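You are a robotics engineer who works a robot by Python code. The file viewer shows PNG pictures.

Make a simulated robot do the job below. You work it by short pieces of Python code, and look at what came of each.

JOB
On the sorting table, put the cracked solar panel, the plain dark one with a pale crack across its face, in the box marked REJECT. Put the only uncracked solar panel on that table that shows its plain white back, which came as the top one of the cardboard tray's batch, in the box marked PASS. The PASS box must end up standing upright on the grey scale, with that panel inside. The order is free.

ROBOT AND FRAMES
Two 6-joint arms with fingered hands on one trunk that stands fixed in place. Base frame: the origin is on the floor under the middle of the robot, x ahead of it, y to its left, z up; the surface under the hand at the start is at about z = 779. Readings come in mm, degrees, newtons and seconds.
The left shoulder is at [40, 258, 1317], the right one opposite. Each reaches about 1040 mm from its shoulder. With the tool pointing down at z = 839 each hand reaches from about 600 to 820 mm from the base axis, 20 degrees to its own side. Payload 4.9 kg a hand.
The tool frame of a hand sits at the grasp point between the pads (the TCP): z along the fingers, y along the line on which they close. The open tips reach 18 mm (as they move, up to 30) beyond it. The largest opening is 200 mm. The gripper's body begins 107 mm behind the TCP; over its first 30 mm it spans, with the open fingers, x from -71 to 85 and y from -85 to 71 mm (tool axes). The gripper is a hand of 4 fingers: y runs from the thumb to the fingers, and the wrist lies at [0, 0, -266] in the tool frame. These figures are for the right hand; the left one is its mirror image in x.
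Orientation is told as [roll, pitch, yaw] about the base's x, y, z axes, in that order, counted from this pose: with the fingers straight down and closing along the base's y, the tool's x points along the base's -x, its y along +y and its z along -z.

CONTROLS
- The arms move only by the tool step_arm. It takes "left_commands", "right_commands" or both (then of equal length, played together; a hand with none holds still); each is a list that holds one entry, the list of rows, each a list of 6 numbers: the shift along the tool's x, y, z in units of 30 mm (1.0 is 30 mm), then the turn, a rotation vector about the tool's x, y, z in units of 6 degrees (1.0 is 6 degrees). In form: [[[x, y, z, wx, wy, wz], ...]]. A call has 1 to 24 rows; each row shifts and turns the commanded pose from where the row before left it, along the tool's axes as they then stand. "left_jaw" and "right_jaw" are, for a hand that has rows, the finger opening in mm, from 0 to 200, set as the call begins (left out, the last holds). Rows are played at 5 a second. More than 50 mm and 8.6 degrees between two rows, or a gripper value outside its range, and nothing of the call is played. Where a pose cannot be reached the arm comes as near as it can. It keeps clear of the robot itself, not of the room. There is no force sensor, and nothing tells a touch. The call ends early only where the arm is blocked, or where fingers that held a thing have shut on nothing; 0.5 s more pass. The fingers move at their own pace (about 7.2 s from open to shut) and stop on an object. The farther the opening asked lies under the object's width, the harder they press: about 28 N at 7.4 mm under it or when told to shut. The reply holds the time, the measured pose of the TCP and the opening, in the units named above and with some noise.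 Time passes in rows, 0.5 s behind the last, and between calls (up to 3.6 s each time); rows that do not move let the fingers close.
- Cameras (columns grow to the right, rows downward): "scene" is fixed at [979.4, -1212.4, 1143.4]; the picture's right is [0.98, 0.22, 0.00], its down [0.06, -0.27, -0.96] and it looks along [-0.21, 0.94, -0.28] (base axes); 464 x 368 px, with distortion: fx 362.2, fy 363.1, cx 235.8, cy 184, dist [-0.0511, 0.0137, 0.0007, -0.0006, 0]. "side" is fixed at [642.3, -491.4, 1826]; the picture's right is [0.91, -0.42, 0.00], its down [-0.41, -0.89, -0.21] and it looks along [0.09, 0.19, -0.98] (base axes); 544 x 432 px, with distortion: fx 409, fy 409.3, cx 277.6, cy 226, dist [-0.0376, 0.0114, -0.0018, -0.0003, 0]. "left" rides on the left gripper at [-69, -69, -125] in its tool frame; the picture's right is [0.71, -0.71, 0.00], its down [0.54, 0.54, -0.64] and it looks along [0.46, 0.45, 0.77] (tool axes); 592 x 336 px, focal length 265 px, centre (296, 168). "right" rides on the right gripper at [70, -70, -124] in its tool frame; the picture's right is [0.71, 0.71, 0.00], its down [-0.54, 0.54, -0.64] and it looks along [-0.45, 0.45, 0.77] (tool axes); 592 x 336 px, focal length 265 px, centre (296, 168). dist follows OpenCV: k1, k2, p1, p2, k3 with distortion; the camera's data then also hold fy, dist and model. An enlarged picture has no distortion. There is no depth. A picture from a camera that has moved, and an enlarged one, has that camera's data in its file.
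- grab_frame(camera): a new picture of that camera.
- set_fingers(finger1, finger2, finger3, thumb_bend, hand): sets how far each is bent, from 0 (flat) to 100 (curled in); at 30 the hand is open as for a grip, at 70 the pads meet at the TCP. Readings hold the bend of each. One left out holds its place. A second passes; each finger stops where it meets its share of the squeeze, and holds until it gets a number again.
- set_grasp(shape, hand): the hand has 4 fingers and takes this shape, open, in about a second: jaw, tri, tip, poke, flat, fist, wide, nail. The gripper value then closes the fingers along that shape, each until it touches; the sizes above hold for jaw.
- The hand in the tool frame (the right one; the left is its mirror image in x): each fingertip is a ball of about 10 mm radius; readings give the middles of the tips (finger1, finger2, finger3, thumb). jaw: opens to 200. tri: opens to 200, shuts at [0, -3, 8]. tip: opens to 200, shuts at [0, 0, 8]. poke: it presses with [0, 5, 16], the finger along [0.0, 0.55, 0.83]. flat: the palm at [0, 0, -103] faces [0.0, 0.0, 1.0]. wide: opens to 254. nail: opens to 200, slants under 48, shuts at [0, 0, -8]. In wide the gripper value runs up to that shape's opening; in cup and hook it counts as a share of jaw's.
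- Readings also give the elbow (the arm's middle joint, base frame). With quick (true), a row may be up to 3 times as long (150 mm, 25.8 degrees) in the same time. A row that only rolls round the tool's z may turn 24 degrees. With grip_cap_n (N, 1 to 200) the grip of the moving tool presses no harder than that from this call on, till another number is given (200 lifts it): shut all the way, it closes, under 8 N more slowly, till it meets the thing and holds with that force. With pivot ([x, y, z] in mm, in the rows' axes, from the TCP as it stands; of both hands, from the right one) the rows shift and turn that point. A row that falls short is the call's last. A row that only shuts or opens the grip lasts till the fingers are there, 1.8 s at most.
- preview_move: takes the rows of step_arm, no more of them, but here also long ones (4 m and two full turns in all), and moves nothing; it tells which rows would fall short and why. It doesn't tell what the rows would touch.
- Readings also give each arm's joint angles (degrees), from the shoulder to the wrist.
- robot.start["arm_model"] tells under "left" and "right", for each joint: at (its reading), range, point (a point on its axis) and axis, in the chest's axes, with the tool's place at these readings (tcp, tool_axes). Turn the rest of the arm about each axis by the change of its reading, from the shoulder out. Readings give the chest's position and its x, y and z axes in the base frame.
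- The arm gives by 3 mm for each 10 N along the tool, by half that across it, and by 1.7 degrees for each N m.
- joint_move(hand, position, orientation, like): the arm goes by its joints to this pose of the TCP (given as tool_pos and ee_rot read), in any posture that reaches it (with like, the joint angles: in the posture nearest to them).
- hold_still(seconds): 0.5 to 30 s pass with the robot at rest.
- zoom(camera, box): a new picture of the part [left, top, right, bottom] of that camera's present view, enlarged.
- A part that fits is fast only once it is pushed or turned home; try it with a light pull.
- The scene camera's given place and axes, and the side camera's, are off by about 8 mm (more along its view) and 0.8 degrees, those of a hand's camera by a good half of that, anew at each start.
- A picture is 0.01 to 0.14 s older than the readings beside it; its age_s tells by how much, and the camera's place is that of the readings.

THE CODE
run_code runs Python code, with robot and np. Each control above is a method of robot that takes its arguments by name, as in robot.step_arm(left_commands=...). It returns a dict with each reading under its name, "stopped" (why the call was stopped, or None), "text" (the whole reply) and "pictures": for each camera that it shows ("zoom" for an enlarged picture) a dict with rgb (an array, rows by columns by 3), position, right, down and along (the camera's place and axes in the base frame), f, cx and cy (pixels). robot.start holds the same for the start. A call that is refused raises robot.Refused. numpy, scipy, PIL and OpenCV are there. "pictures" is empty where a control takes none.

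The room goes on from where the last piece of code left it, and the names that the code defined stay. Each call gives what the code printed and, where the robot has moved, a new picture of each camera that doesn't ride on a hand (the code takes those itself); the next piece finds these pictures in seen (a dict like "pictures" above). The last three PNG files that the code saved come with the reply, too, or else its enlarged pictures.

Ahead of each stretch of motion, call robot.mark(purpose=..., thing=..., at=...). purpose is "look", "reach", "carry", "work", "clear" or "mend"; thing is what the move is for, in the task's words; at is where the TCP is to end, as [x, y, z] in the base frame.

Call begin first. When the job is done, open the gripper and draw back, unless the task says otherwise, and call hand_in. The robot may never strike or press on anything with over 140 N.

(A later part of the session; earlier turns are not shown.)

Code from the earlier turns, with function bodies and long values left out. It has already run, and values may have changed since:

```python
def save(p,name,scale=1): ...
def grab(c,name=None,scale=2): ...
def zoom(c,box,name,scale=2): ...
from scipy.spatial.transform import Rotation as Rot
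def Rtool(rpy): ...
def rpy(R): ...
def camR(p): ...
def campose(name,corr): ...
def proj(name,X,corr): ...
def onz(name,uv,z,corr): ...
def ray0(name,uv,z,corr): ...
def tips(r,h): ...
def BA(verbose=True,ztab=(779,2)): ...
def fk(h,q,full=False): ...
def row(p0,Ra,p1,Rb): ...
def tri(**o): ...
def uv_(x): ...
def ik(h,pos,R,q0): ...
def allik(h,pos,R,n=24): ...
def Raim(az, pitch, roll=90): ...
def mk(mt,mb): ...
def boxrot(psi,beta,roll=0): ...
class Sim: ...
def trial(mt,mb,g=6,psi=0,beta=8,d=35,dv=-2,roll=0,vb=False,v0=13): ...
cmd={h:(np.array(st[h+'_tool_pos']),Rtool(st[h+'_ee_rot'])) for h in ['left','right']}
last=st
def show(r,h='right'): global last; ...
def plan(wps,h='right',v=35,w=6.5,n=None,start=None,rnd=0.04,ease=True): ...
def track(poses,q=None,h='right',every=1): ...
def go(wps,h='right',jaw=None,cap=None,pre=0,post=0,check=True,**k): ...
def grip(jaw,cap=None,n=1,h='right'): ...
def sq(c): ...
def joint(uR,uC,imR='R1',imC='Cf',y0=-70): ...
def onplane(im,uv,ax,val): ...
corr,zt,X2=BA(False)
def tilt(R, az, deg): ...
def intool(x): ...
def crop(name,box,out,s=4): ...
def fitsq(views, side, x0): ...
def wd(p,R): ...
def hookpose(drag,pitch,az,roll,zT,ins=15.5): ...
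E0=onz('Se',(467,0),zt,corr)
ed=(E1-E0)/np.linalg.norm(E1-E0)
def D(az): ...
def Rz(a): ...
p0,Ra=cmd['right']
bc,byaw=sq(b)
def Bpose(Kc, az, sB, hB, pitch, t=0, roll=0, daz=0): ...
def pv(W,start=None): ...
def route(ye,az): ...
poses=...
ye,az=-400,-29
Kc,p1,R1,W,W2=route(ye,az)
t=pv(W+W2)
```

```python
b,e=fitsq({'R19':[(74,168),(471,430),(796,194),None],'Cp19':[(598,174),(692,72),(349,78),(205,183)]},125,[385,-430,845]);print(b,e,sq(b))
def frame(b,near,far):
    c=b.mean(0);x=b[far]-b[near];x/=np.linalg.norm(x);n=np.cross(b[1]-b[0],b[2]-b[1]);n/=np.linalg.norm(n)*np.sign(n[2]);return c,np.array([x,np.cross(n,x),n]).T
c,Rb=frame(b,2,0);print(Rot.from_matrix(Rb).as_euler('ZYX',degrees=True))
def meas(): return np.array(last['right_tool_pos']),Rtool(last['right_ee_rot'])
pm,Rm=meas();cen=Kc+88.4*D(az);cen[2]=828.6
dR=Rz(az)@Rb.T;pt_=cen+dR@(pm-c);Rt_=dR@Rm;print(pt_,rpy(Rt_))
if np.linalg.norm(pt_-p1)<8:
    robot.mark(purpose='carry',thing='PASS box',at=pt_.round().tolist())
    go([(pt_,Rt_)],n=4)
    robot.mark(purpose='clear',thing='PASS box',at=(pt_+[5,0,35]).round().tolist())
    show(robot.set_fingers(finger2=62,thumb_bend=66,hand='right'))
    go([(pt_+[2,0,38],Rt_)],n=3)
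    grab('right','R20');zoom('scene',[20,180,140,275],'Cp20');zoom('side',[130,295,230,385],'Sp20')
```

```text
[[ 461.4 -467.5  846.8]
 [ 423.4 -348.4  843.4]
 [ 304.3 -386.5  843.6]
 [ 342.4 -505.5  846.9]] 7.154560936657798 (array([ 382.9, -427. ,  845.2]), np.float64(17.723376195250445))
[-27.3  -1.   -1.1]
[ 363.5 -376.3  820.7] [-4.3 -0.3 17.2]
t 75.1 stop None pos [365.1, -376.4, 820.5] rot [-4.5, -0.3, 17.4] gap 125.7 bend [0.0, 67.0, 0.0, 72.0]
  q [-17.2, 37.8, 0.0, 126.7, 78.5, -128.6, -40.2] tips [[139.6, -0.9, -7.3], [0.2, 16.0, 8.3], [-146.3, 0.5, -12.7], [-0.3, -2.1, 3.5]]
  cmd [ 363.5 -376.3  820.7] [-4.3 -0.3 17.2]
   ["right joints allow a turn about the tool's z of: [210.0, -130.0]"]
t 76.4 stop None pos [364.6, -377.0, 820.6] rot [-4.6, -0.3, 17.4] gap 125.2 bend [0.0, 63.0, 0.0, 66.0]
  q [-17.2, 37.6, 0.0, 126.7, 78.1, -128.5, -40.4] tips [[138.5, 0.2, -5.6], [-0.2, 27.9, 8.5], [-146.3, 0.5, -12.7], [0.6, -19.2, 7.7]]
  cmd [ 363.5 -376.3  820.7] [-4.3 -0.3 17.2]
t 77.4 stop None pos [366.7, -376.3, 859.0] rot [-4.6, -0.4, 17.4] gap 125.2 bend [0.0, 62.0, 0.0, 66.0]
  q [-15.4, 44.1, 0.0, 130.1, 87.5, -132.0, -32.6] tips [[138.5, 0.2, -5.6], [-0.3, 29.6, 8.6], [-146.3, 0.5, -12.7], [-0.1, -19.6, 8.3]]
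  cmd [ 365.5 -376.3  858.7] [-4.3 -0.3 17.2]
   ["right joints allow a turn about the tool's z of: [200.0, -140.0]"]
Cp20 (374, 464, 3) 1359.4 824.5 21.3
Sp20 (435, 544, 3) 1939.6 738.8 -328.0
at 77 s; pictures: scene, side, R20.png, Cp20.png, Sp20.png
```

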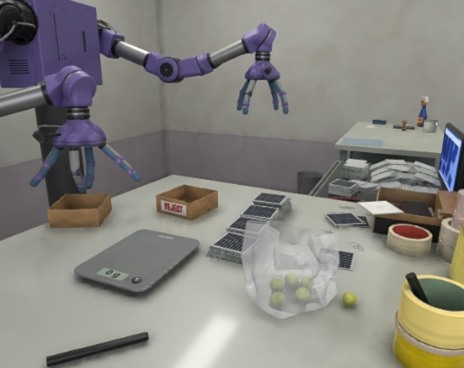

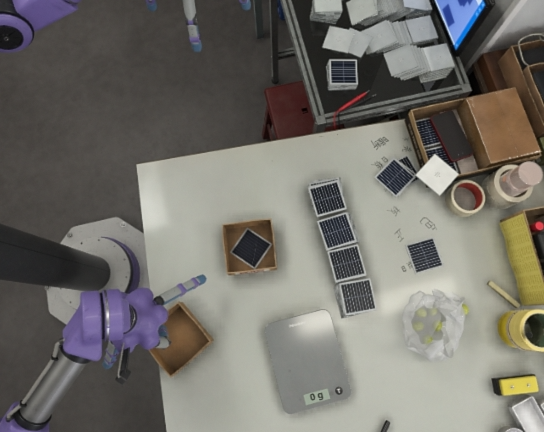

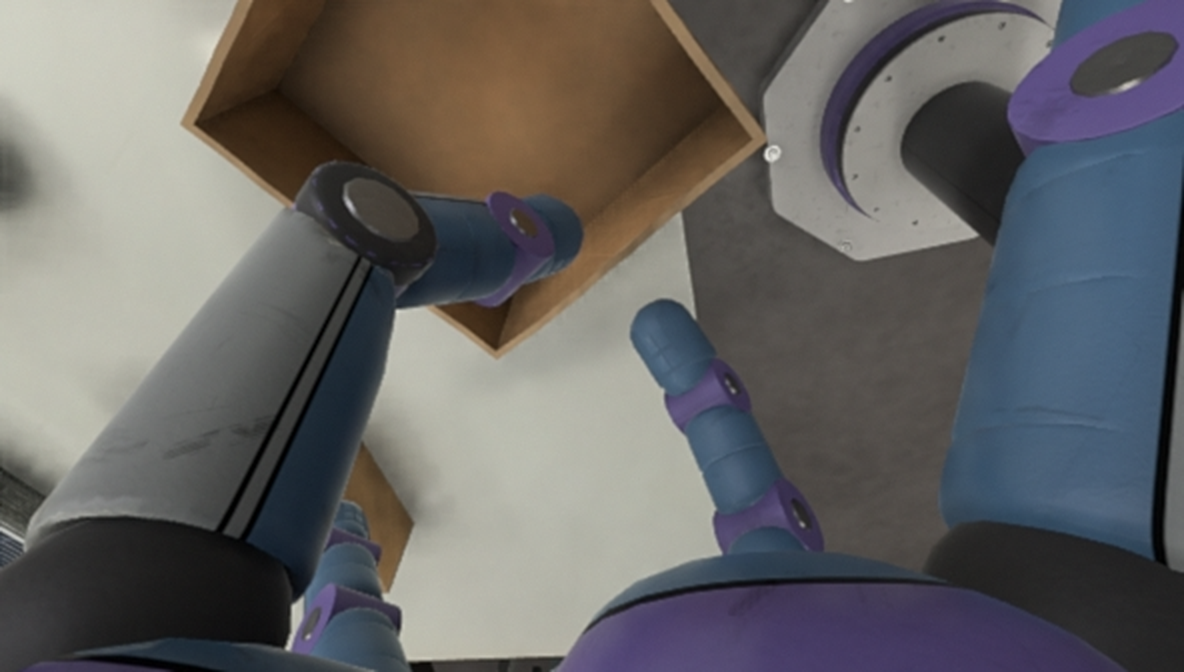

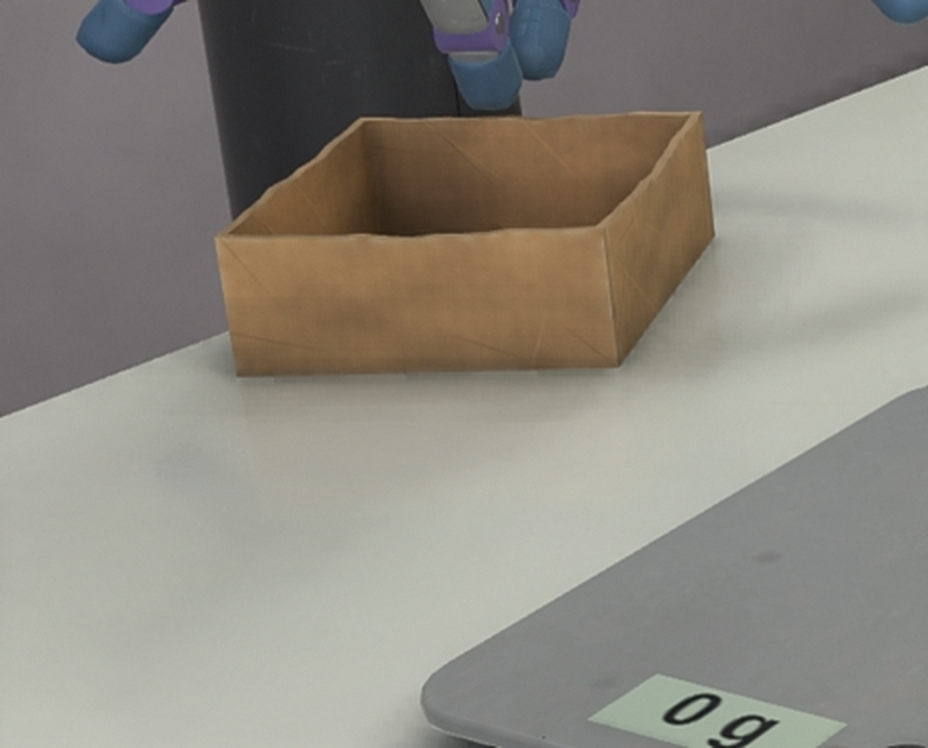

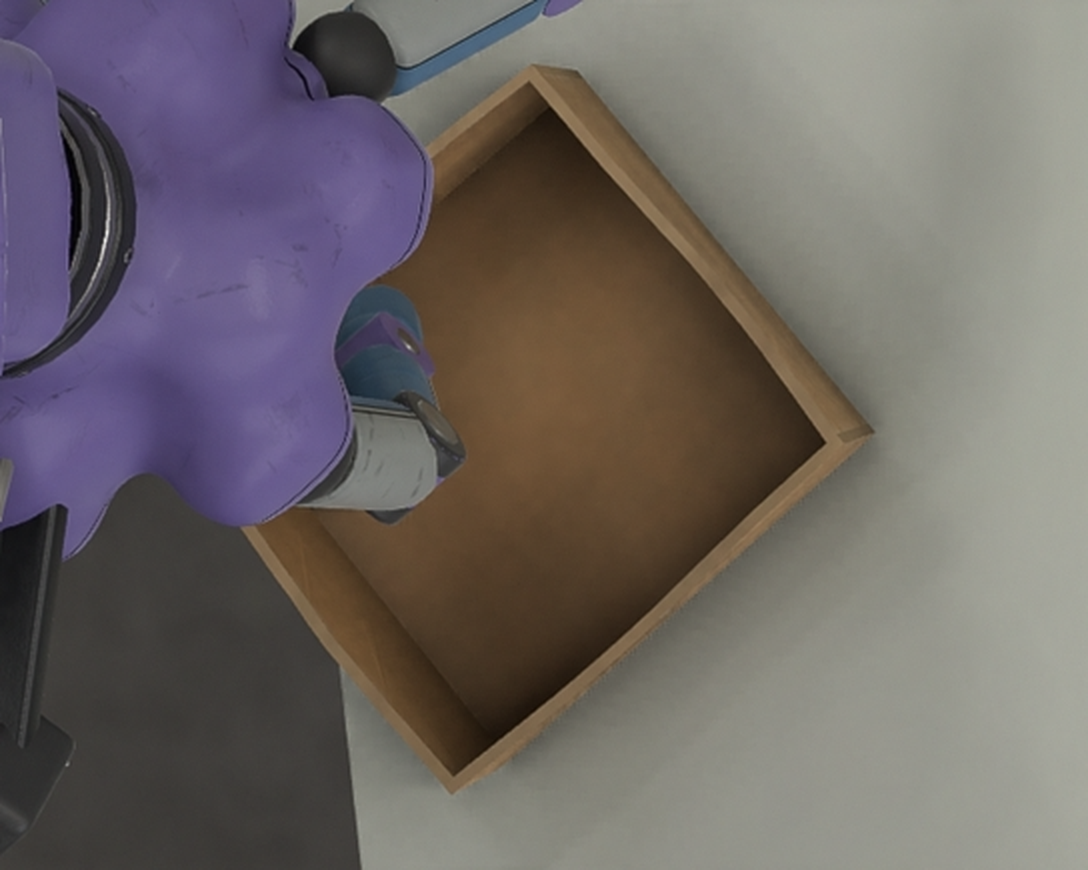

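```python
b,e=fitsq({'R20':[(180,124),(497,359),(767,139),None],'Cp20':[(605,230),(701,112),(361,117),(215,237)],'Sp20':[(843,440),(532,64),None,(452,795)]},125,[385,-430,828]);print(b,e,sq(b))
c,Rb=frame(b,2,0);az=Rot.from_matrix(Rb).as_euler('ZYX',degrees=True)[0];Kc=np.array([*b[2][:2],778.4]);print(Kc,az)
en=np.array([-ed[1],ed[0],0]);print('overhang',(E0-Kc)@en,[(onz('R20',p,zt,corr)-Kc)@en for p in [(683,212),(695,305)]])
robot.mark(purpose='reach',thing='PASS box, by its corner',at=Bpose(Kc,az,11,-12,12)[0].round().tolist())
go([(p1+[50,0,72],tilt(Rz(-10)@R1,az,12))],n=4)
show(robot.set_grasp(shape='flat',hand='right'))
```

```text
[[ 462.8 -470.4  827.7]
 [ 426.6 -350.7  827.8]
 [ 307.  -386.9  828.5]
 [ 343.2 -506.6  828.4]] 10.049213878572317 (array([ 384.9, -428.7,  828.1]), np.float64(16.837856425305453))
[ 307.  -386.9  778.4] -28.16255990317477
overhang 26.93672678704168 [np.float64(25.52775035473245), np.float64(25.8285136557043)]
t 78.8 stop None pos [411.7, -377.1, 893.1] rot [-13.0, -9.7, 9.3] gap 125.2 bend [0.0, 62.0, 0.0, 66.0]
  q [-10.9, 32.5, 0.0, 133.3, 73.6, -139.8, -26.3] tips [[138.5, 0.2, -5.6], [-0.3, 29.6, 8.6], [-146.3, 0.5, -12.7], [-0.1, -19.6, 8.3]]
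  cmd [ 412.2 -378.2  893.7] [-13.3  -9.7   9.3]
   ["right joints allow a turn about the tool's z of: [190.0, -140.0]"]
t 79.7 stop None pos [411.6, -377.4, 893.0] rot [-13.1, -9.7, 9.3] gap 0.1 bend [54.0, 57.0, 54.0, 75.0]
  q [-10.9, 32.4, 0.0, 133.3, 73.4, -139.9, -26.5] tips [[37.7, 5.3, 19.6], [-1.3, 33.3, 18.5], [-40.3, 3.6, 20.1], [0.3, 24.7, -8.5]]
  cmd [ 412.2 -378.2  893.7] [-13.3  -9.7   9.3]
at 80 s; pictures: scene, side
```

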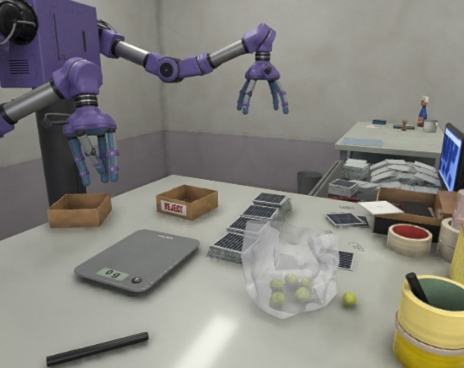

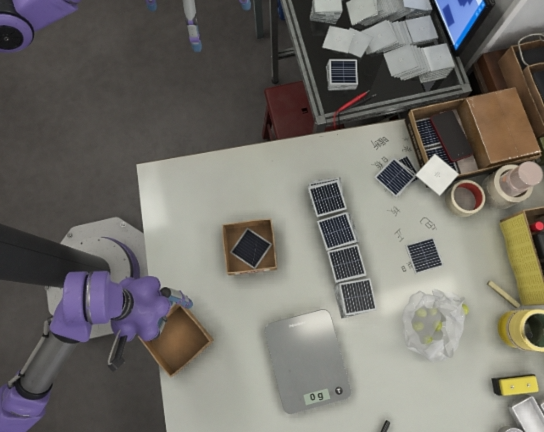

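```python
show(robot.hold_still(seconds=.5))
zoom('scene',[40,105,150,195],'Cf21');grab('right','R21')
```

```text
t 80.2 stop None pos [411.6, -377.4, 893.0] rot [-13.1, -9.7, 9.3] gap 0.1 bend [55.0, 56.0, 57.0, 77.0]
  q [-10.9, 32.4, 0.0, 133.3, 73.4, -139.8, -26.5] tips [[36.7, 5.9, 20.4], [-1.4, 35.0, 20.1], [-31.7, 2.5, 19.1], [0.1, 25.7, -9.3]]
  cmd [ 412.2 -378.2  893.7] [-13.3  -9.7   9.3]
Cf21 (374, 464, 3) 1485.2 815.9 328.5
at 80 s; pictures: scene, side, Cf21.png, R21.png
```

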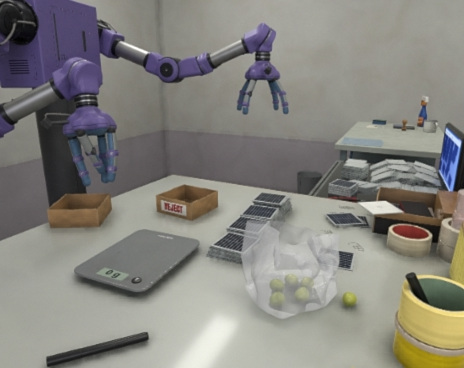

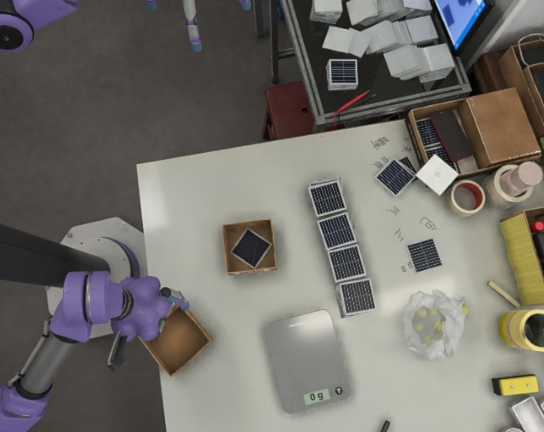

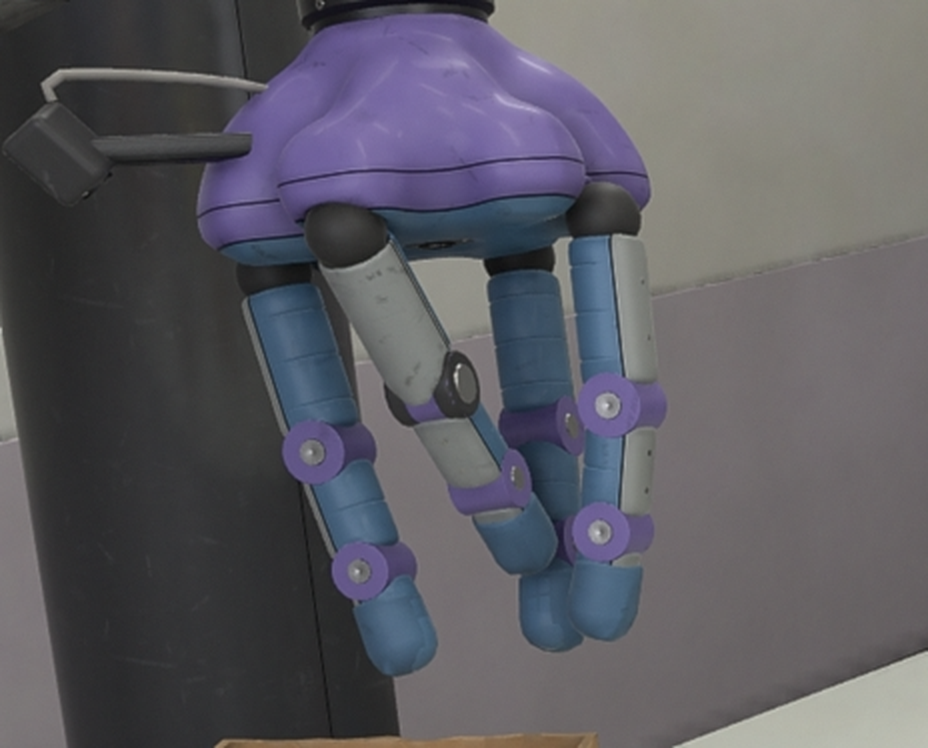

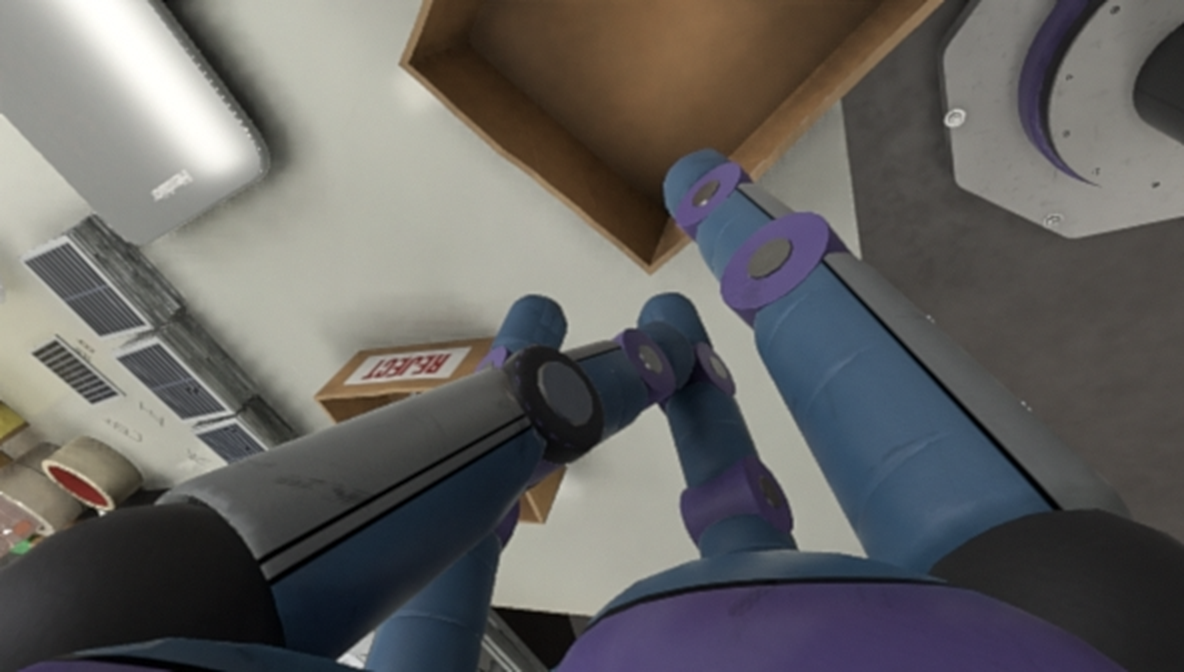

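```python
show(robot.set_fingers(finger2=44,finger3=54,thumb_bend=44,hand='right'))
Bt=np.array([36.7,5.7,20.2])
def Bpose(Kc,az,sB,hB,pitch,t=0,roll=5,daz=0):
    R=Raim(az+daz,pitch,roll);B=Kc+sB*D(az)+t*D(az+90)+[0,0,hB];return B-R@Bt,R
W=[Bpose(Kc,az,112,85,50,roll=10,t=50),Bpose(Kc,az,95,76,22,t=25),Bpose(Kc,az,30,72,8),Bpose(Kc,az,-17,68,3),Bpose(Kc,az,-18,30,7),Bpose(Kc,az,-16,-13,13,daz=2)]
rows,poses=plan(W,v=25,w=6,rnd=.015);track(poses,every=3)
print([(round(float((p+R@Bt-Kc)@D(az))),round(float((p+R@Bt)[2]))) for p,R in poses])
t=pv(W);print(t)
if 'every row' in t and abs(last['right_fingertips'][0][2]-20)<2:
    go(W,v=25,w=6,rnd=.015);print(tips(last,'right'))
    grab('right','R22');zoom('scene',[0,165,120,260],'Cp22');zoom('side',[90,280,220,385],'Sp22')
```

```text
t 81.5 stop None pos [411.6, -377.5, 893.0] rot [-13.1, -9.7, 9.3] gap 19.3 bend [57.0, 52.0, 53.0, 87.0]
  q [-10.9, 32.4, 0.0, 133.3, 73.4, -139.8, -26.5] tips [[31.8, 6.2, 18.7], [-0.1, 47.6, 19.1], [-44.8, 0.1, 18.0], [0.3, 0.8, 6.8]]
  cmd [ 412.2 -378.2  893.7] [-13.3  -9.7   9.3]
0 [ 414.1 -379.7  894.2] [-13.4 -11.5   8. ] [ -11.9   34.     0.   133.8   70.8 -135.6  -26.7] 0.0
3 [ 427.2 -389.9  898. ] [-12.8 -24.2  -1.4] [ -19.7   42.6    0.   137.1   54.8 -112.6  -21.7] 0.0
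6 [ 441.3 -400.9  902.2] [ -9.1 -37.7 -13.4] [-26.5  42.1   0.  138.6  34.6 -97.2 -13.9] 0.0
9 [ 419.  -406.2  899.4] [-10.  -54.1 -15.5] [-40.9  31.3   0.  139.9  -2.6 -73.  -15.1] 0.0
12 [ 382.1 -407.1  895.1] [-14.  -70.1 -13.3] [-51.9  15.4   0.  135.  -47.5 -46.   -4.5] 0.0
15 [ 312.9 -392.7  889.1] [-34.1 -81.1   6.2] [ -61.5    3.8    0.   128.2 -101.5  -38.9   36.9] 0.0
18 [ 275.9 -373.1  856.7] [-39.5 -82.2  11.6] [ -63.4   -2.9    0.   121.8 -121.4  -41.2   55.1] 0.0
21 [ 281.6 -376.6  806.1] [-20.7 -76.1  -4.9] [ -60.8    1.1    0.   118.4 -112.1  -36.2   46.9] 0.0
[(65, 866), (70, 866), (77, 865), (85, 864), (92, 863), (100, 863), (109, 863), (110, 862), (106, 859), (103, 857), (100, 856), (96, 855), (83, 853), (63, 852), (44, 851), (23, 850), (1, 848), (-16, 841), (-18, 818), (-17, 793), (-16, 775), (-16, 765)]
every row is in reach
t 86.4 stop None pos [282.8, -375.8, 804.9] rot [-21.0, -76.4, -4.5] gap 72.1 bend [57.0, 44.0, 54.0, 44.0]
  q [-60.5, 0.9, 0.0, 118.1, -113.1, -36.2, 47.7] tips [[31.8, 6.2, 18.7], [-0.2, 75.4, 9.3], [-50.4, 1.0, 7.7], [0.5, -75.0, 9.6]]
  cmd [ 281.6 -376.6  806.1] [-20.7 -76.1  -4.9]
   ["right joints allow a turn about the tool's z of: [120.0, -220.0]"]
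[[ 294.3 -377.6  769.4]
 [ 322.7 -311.7  796.7]
 [ 301.8 -379.1  852.1]
 [ 259.6 -447.7  808.6]]
Cp22 (374, 464, 3) 1352.0 898.2 78.8
Sp22 (435, 544, 3) 1659.7 774.8 -219.6
at 86 s; pictures: scene, side, R22.png, Cp22.png, Sp22.png
```

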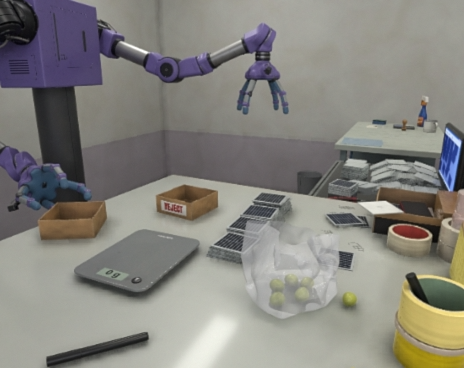

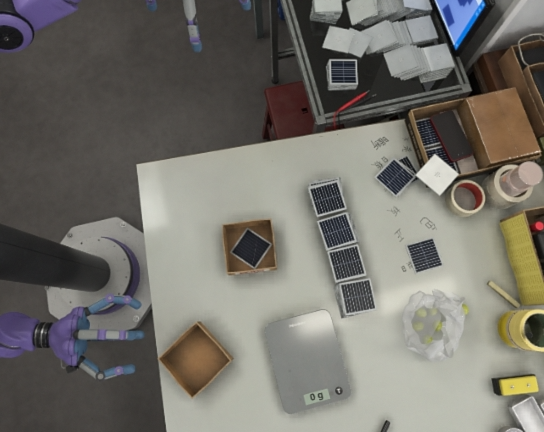

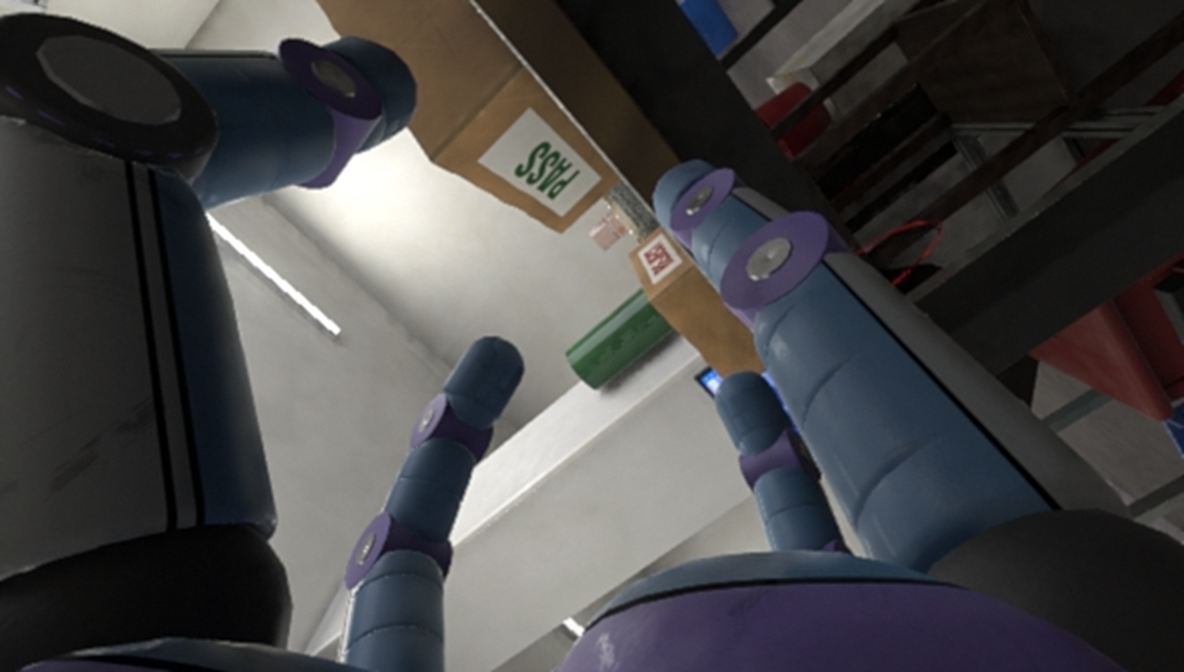

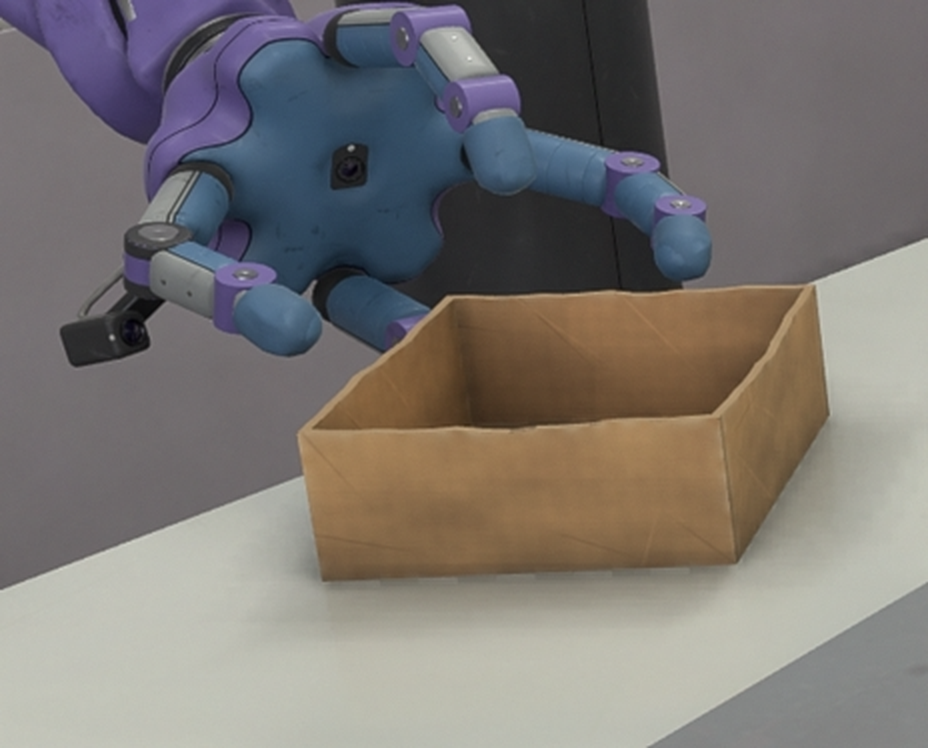

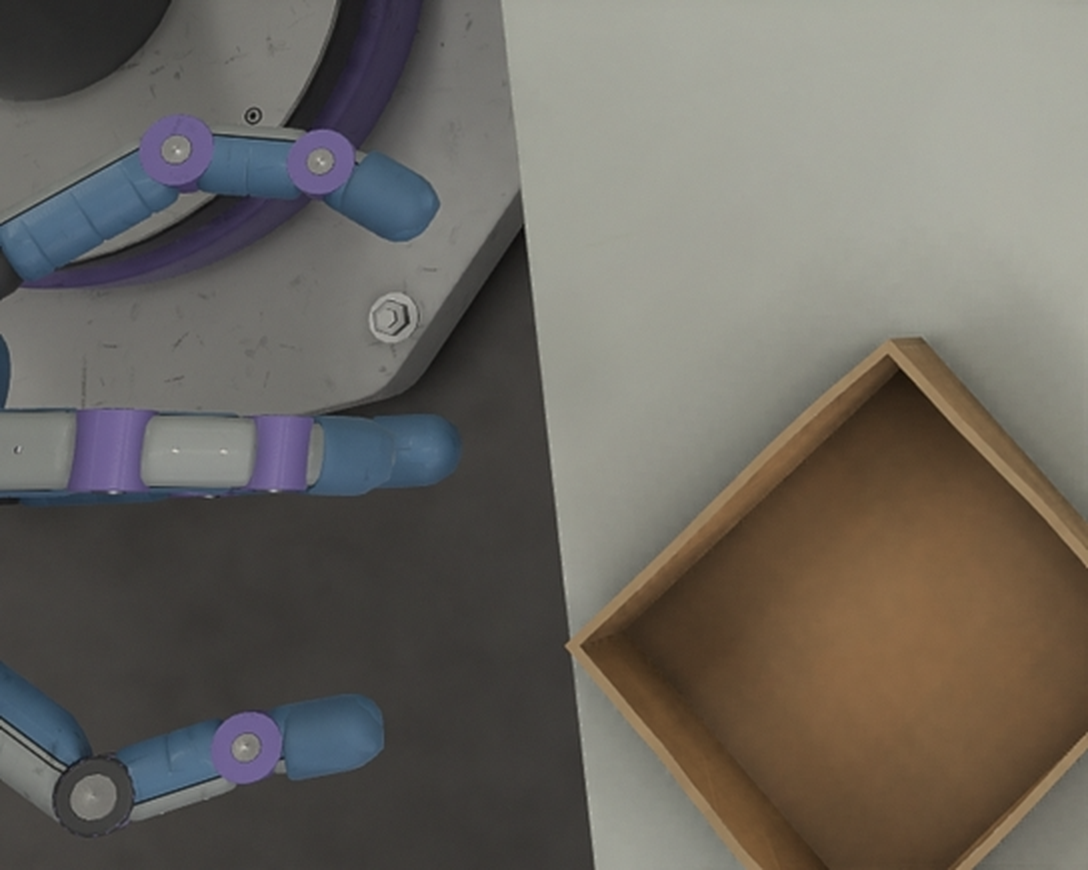

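```python
b,e=fitsq({'R22':[None,(562,234),(433,163),None],'Cp22':[(721,417),(815,284),(446,295),(297,433)],'Sp22':[None,(889,338),(564,646),None]},125,[410,-490,828]);print(b,e,sq(b))
c,Rb=frame(b,2,0);az=Rot.from_matrix(Rb).as_euler('ZYX',degrees=True)[0];Kc=np.array([*b[2][:2],778.4]);print(Kc,az,'overhang',(E0-Kc)@en)
print([proj('Sp22',x,corr) for x in tips(last,'right')],[proj('Cp22',x,corr) for x in tips(last,'right')])
DIRS=[np.array(d,float) for d in ([1,0,0],[0,1,0],[-1,0,0],[0,-1,0])]
def fingerpts(i,r,straight=False,y=0):
    if straight: J=[(57,-108),(46,-45),(37,-6),(r,19)]
    else:
        rr=[10,22,50,60,110,140];J=[(57,-108),(np.interp(r,rr,[56,63,79,84,93,98]),np.interp(r,rr,[-45,-45,-49,-52,-57,-60])),(np.interp(r,rr,[24,35,60,68,107,123]),np.interp(r,rr,[-13,-14,-15,-16,-17,-28])),(r,8 if r<=110 else -8)]
    out=[]
    for a,b_ in zip(J,J[1:]):
        for f in np.linspace(0,1,7): rr_,z=np.array(a)*(1-f)+np.array(b_)*f;out.append([*(DIRS[i]*rr_+[0,y*(z+108)/127,z]),10.5 if z>-8 else 12])
    return out
def handpts(rs,straight=True):
    H={'f%d'%(i+1):np.array(fingerpts(i,r,straight and i==0,6 if straight and i==0 else 0)) for i,r in enumerate(rs)}
    H['palm']=np.array([[50*np.cos(a),50*np.sin(a),-125,23] for a in np.arange(0,6.28,.5)]+[[0,0,z,45] for z in (-170,-210,-266)]);H['cam']=np.array([[76,-76,-134,22.]])
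    return H
def sdbox(Pw,c,R,hs):
    d=np.abs((Pw-c)@R)-hs;return np.linalg.norm(np.maximum(d,0),axis=1)+np.minimum(d.max(1),0)
def boxobs(K,az):
    c=K+88.4*D(az)+[0,0,25];R=Rz(az+45)
    return [(c+R@np.array(o),R,np.array(h)) for o,h in [([61,0,0],[1.5,62.5,25]),([-61,0,0],[1.5,62.5,25]),([0,61,0],[62.5,1.5,25]),([0,-61,0],[62.5,1.5,25]),([0,0,-23.5],[62.5,62.5,1.5])]]
TAB=[(E0+en*700+ed*400+[0,0,-40],Rz(-15),np.array([700,700,40]))]
def clear(p,R,H,O):
    out={}
    for k,A in H.items():
        Pw=p+A[:,:3]@R.T;out[k]=round(float(min((sdbox(Pw,*o)-A[:,3]).min() for o in O)),1)
    return {k:v for k,v in out.items() if v<15}
Bt=np.array([32,6.1,19.2])
def Tpose(K,az,s,z,pitch,roll,r=60,t=0):
    R=Raim(az,pitch,roll);T=K+s*D(az)+t*D(az+90);T[2]=z;return T-R@[-r,0,8],R
H=handpts([32,75,60,75]);dr=((Kc-E0)@en+28)/(D(az)@en);print(dr)
W=[Tpose(Kc,az,-15,862,32,-6,t=15),Tpose(Kc,az,23,850,47,-17),Tpose(Kc,az,23,825,47,-17),Tpose(Kc,az,20.5-dr,825,47,-17)]
rows,poses=plan(W,v=8,w=2,rnd=.01);q=np.array(last['right_joint angles'])
for i,(p,R) in enumerate(poses):
    q,e=ik('right',p,R,q)
    if i%2==0 or i==len(poses)-1: print(i,p,q.round(),round(e,1),clear(p,R,H,TAB),clear(p,R,H,boxobs(Kc,az)))
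print(pv(W))
```

```text
[[ 489.6 -531.1  827.8]
 [ 448.9 -412.9  828.5]
 [ 330.7 -453.7  829. ]
 [ 371.4 -571.8  828.2]] 7.1801501918261925 (array([ 410.2, -492.4,  828.4]), np.float64(19.02345941408449))
[ 330.7 -453.7  778.4] -25.976219333024815 overhang -13.233230420834202
[array([424.3, 445.4]), array([404.4, 208.1]), array([352.7, 451.8]), array([352.9, 725.9])] [array([522.2, 367.5]), array([682.7, 252.4]), array([507.6, 164.9]), array([294.7, 326.3])]
42.006044071631855
0 [ 282.  -377.9  806.4] [ -61.    2.    0.  119. -110.  -36.   45.] 0.0 {} {}
2 [ 283.6 -383.3  807.9] [ -62.    4.    0.  122. -100.  -34.   38.] 0.0 {} {}
4 [ 285.5 -389.5  809.6] [-62.   7.   0. 125. -87. -34.  29.] 0.0 {} {}
6 [ 287.4 -395.8  811.4] [-63.  10.   0. 127. -73. -35.  21.] 0.0 {} {}
8 [ 289.2 -402.   813.1] [-63.  15.   0. 130. -60. -39.  17.] 0.0 {} {}
10 [ 291.1 -408.2  814.8] [-64.  22.   0. 132. -48. -44.  16.] 0.0 {} {}
12 [ 294.8 -413.   815.8] [-64.  28.   0. 134. -37. -50.  17.] 0.0 {} {}
14 [ 300.  -416.4  816. ] [-63.  34.   0. 135. -28. -55.  19.] 0.0 {} {}
16 [ 305.1 -419.8  816.2] [-62.  42.   0. 137. -19. -61.  24.] 0.0 {'f1': 12.3} {}
18 [ 310.3 -423.2  816.4] [-62.  50.   0. 137. -11. -66.  32.] 0.0 {'f1': 7.9} {'f3': 14.8}
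20 [ 315.5 -426.6  816.5] [-62.  62.   0. 138.  -2. -71.  42.] 0.0 {'f1': 3.7} {'f3': 14.5}
22 [ 316.4 -427.2  803.7] [-60.  55.   0. 136.  -3. -67.  35.] 0.0 {'f1': 2.1} {'f3': 5.3}
24 [ 312.9 -425.5  791.8] [-59.  48.   0. 134.  -5. -64.  28.] 0.0 {'f1': 5.9, 'f2': 12.0} {'f3': -2.0}
26 [ 298.8 -418.6  791.7] [-61.  46.   0. 135.  -8. -63.  27.] 0.0 {'f2': 12.0} {'f3': -11.1}
28 [ 284.6 -411.7  791.7] [-63.  43.   0. 136. -10. -62.  26.] 0.0 {'f2': 13.2} {'f3': 1.9}
30 [ 276.4 -407.7  791.7] [-64.  41.   0. 137. -12. -61.  25.] 0.0 {} {'f3': 11.0}
every row is in reach
at 86 s; pictures: scene, side
```

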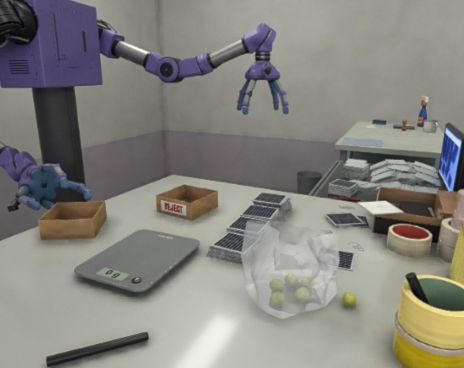

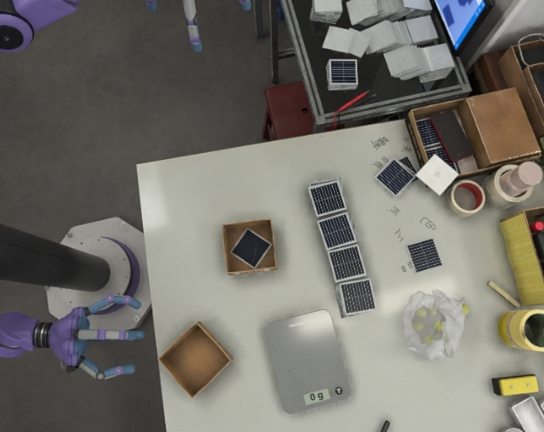

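```python
rT=68
W=[Tpose(Kc,az,-12,866,32,-6,r=rT,t=15),Tpose(Kc,az,23,849,47,-18,r=rT),Tpose(Kc,az,23,826,47,-18,r=rT),Tpose(Kc,az,21-dr-1.5,826,47,-18,r=rT,t=8)]
H=handpts([32,75,rT,75]);rows,poses=plan(W,v=8,w=2,rnd=.01)
print([clear(p,R,H,TAB) for p,R in poses[14::2]])
robot.mark(purpose='mend',thing='PASS box, pull its corner back over the edge',at=W[-1][0].round().tolist())
show(robot.set_fingers(finger3=46.8,hand='right'))
go(W[:2],v=8,w=2,rnd=.02);print(tips(last,'right'))
grab('right','R23');zoom('scene',[0,165,120,260],'Cp23');zoom('side',[110,295,240,400],'Sp23')
```

```text
[{}, {}, {'f1': 12.3}, {'f1': 8.6}, {'f1': 6.4}, {'f1': 6.8, 'f2': 10.5}, {'f2': 8.8}, {'f2': 9.3}, {}]
t 87.3 stop None pos [282.5, -375.8, 804.9] rot [-20.7, -76.2, -4.6] gap 72.1 bend [57.0, 44.0, 47.0, 44.0]
  q [-60.6, 0.8, 0.0, 118.2, -113.0, -36.2, 47.6] tips [[31.8, 6.2, 18.7], [-0.2, 75.4, 9.3], [-66.8, 0.2, 7.8], [0.5, -75.0, 9.6]]
  cmd [ 281.6 -376.6  806.1] [-20.7 -76.1  -4.9]
t 92.1 stop None pos [312.8, -419.3, 809.4] rot [16.4, -40.6, -49.7] gap 72.1 bend [57.0, 44.0, 46.0, 44.0]
  q [-60.3, 54.4, 0.0, 137.4, -3.3, -67.8, 35.3] tips [[31.8, 6.2, 18.7], [-0.2, 75.4, 9.3], [-69.9, 0.5, 7.5], [0.5, -75.0, 9.6]]
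  cmd [ 313.2 -421.8  810.7] [ 16.1 -40.4 -49.9]
   ["right joints allow a turn about the tool's z of: [130.0, -210.0]"]
[[ 312.6 -401.7  776.4]
 [ 364.9 -364.8  818.9]
 [ 352.1 -461.6  849.5]
 [ 272.5 -478.9  786. ]]
Cp23 (374, 464, 3) 1352.0 898.2 78.8
Sp23 (435, 544, 3) 1658.4 692.6 -280.5
at 92 s; pictures: scene, side, R23.png, Cp23.png, Sp23.png
```

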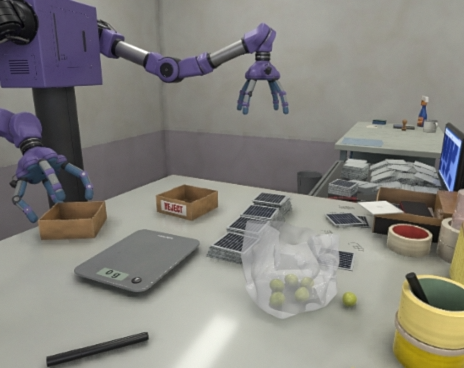

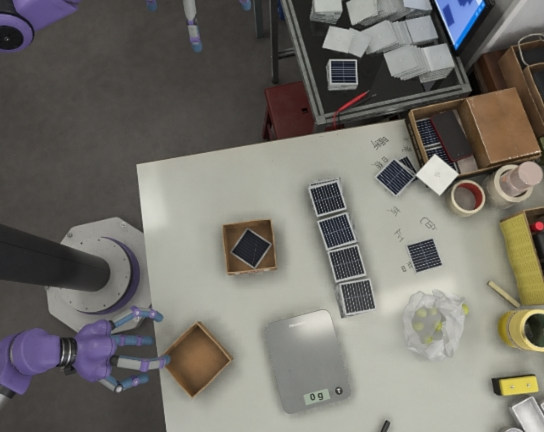

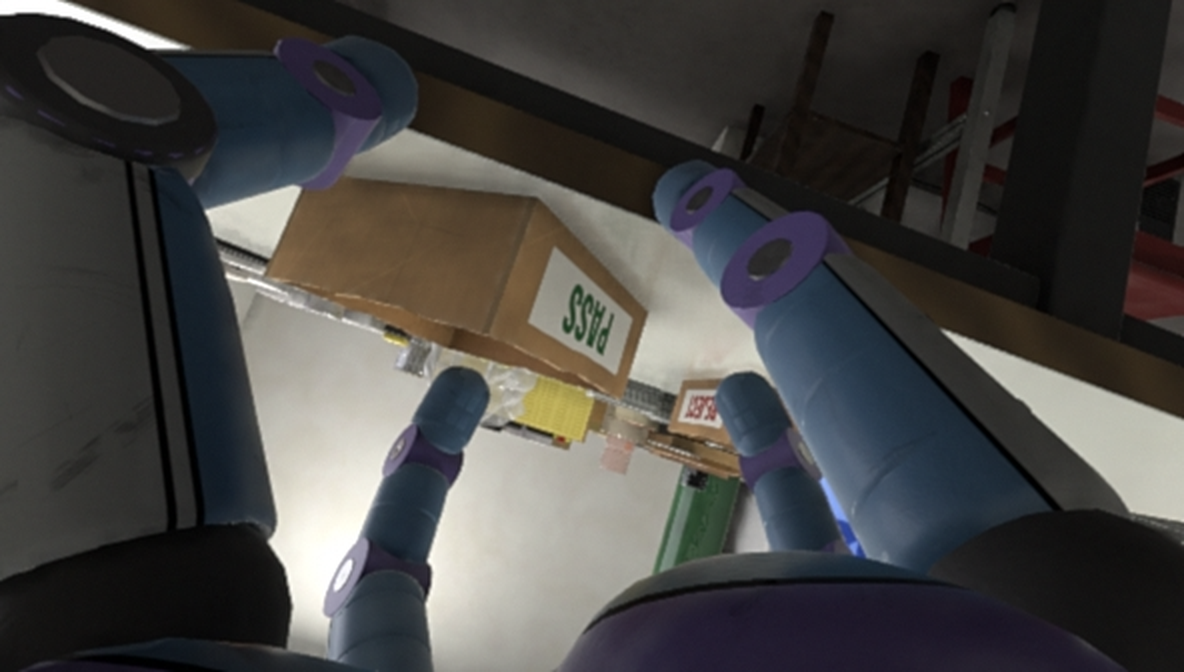

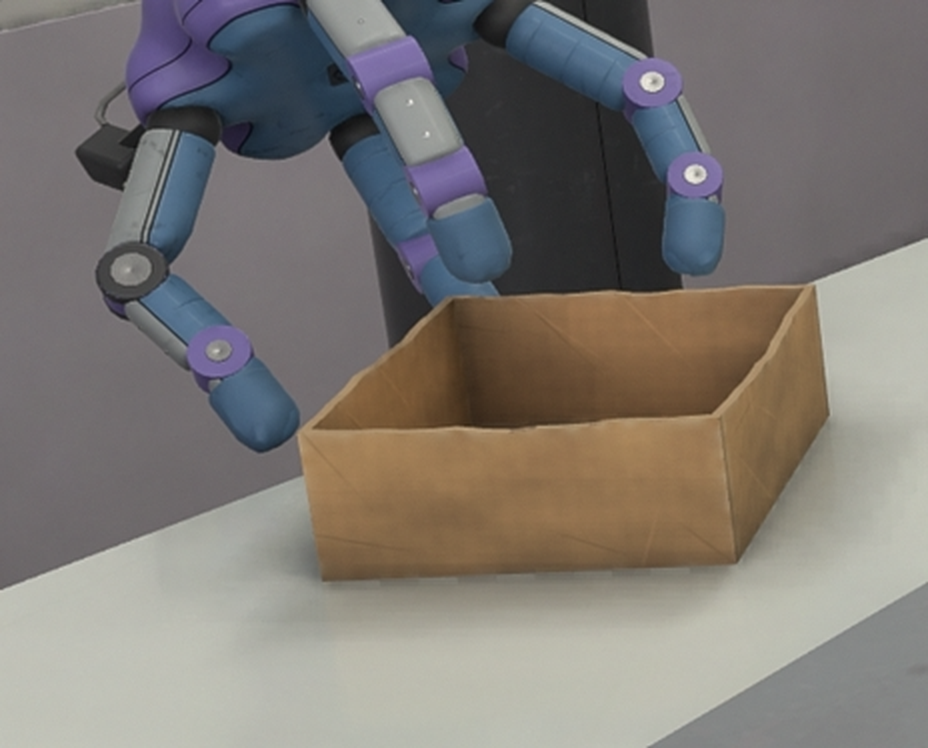

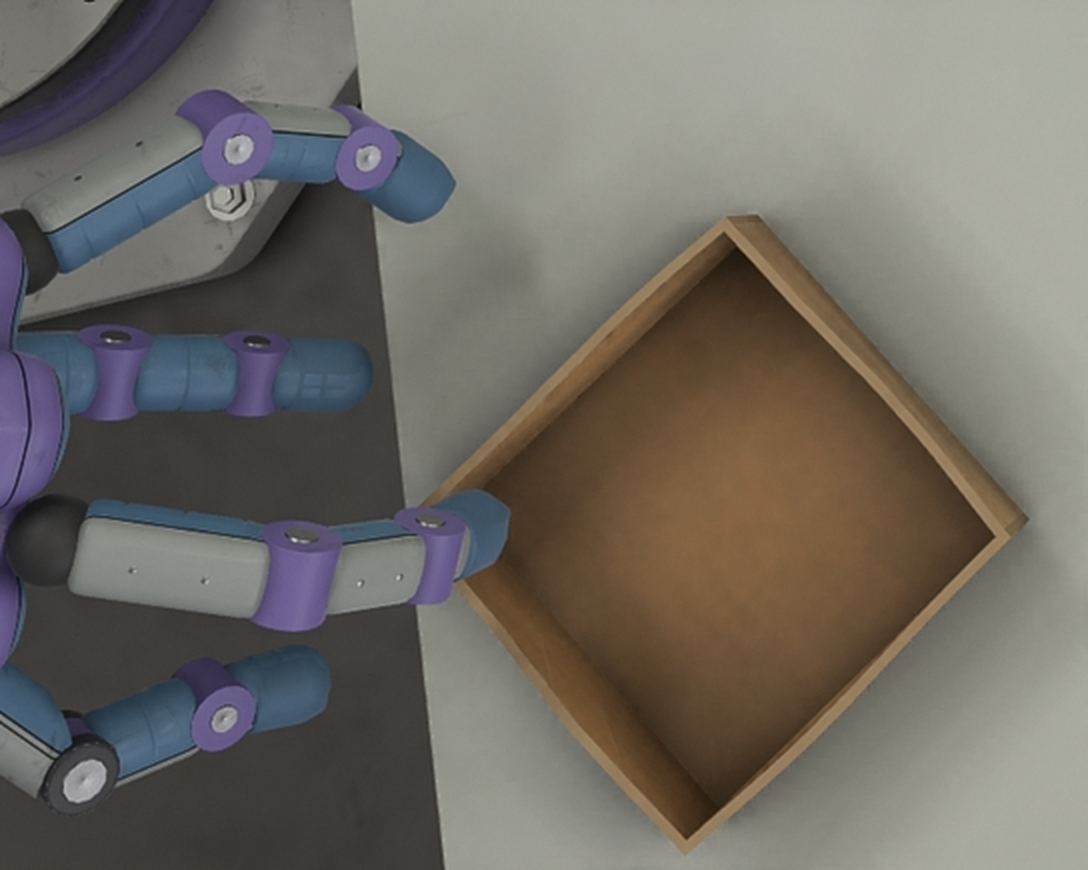

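```python
robot.mark(purpose='mend',thing='PASS box, pull its corner back over the edge',at=W[-1][0].round().tolist())
go([Tpose(Kc,az,23,825,47,-18,r=rT,t=-1.5),Tpose(Kc,az,21-dr-1.5,825,47,-18,r=rT,t=7)],v=7,w=2,rnd=.02);print(tips(last,'right'))
go([Tpose(Kc,az,21-dr+5,849,43,-14,r=rT,t=7)],v=8,w=2)
grab('right','R24');zoom('scene',[0,165,120,260],'Cp24');zoom('side',[110,295,240,400],'Sp24')
```

```text
t 95.0 stop None pos [276.1, -394.1, 787.3] rot [16.1, -40.5, -49.7] gap 72.1 bend [57.0, 44.0, 46.0, 44.0]
  q [-62.4, 31.9, 0.0, 136.3, -13.6, -57.1, 16.0] tips [[31.8, 6.2, 18.7], [-0.2, 75.4, 9.3], [-69.9, 0.5, 7.5], [0.5, -75.0, 9.6]]
  cmd [ 275.3 -395.5  786.7] [ 16.1 -40.4 -49.9]
   ["right joints allow a turn about the tool's z of: [150.0, -190.0]"]
[[ 275.8 -376.5  754.3]
 [ 328.4 -339.8  796.5]
 [ 315.4 -436.5  827.3]
 [ 235.5 -453.6  764.1]]
t 96.5 stop None pos [280.6, -402.5, 807.5] rot [14.6, -44.9, -46.2] gap 72.1 bend [57.0, 44.0, 46.0, 44.0]
  q [-64.3, 36.0, 0.0, 137.7, -18.7, -58.4, 20.2] tips [[31.8, 6.2, 18.7], [-0.2, 75.4, 9.3], [-69.9, 0.5, 7.5], [0.5, -75.0, 9.6]]
  cmd [ 280.9 -403.3  806.2] [ 14.5 -45.2 -46.1]
   ["right joints allow a turn about the tool's z of: [150.0, -190.0]"]
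Cp24 (374, 464, 3) 1352.0 898.2 78.8
Sp24 (435, 544, 3) 1658.4 692.6 -280.5
at 96 s; pictures: scene, side, R24.png, Cp24.png, Sp24.png
```

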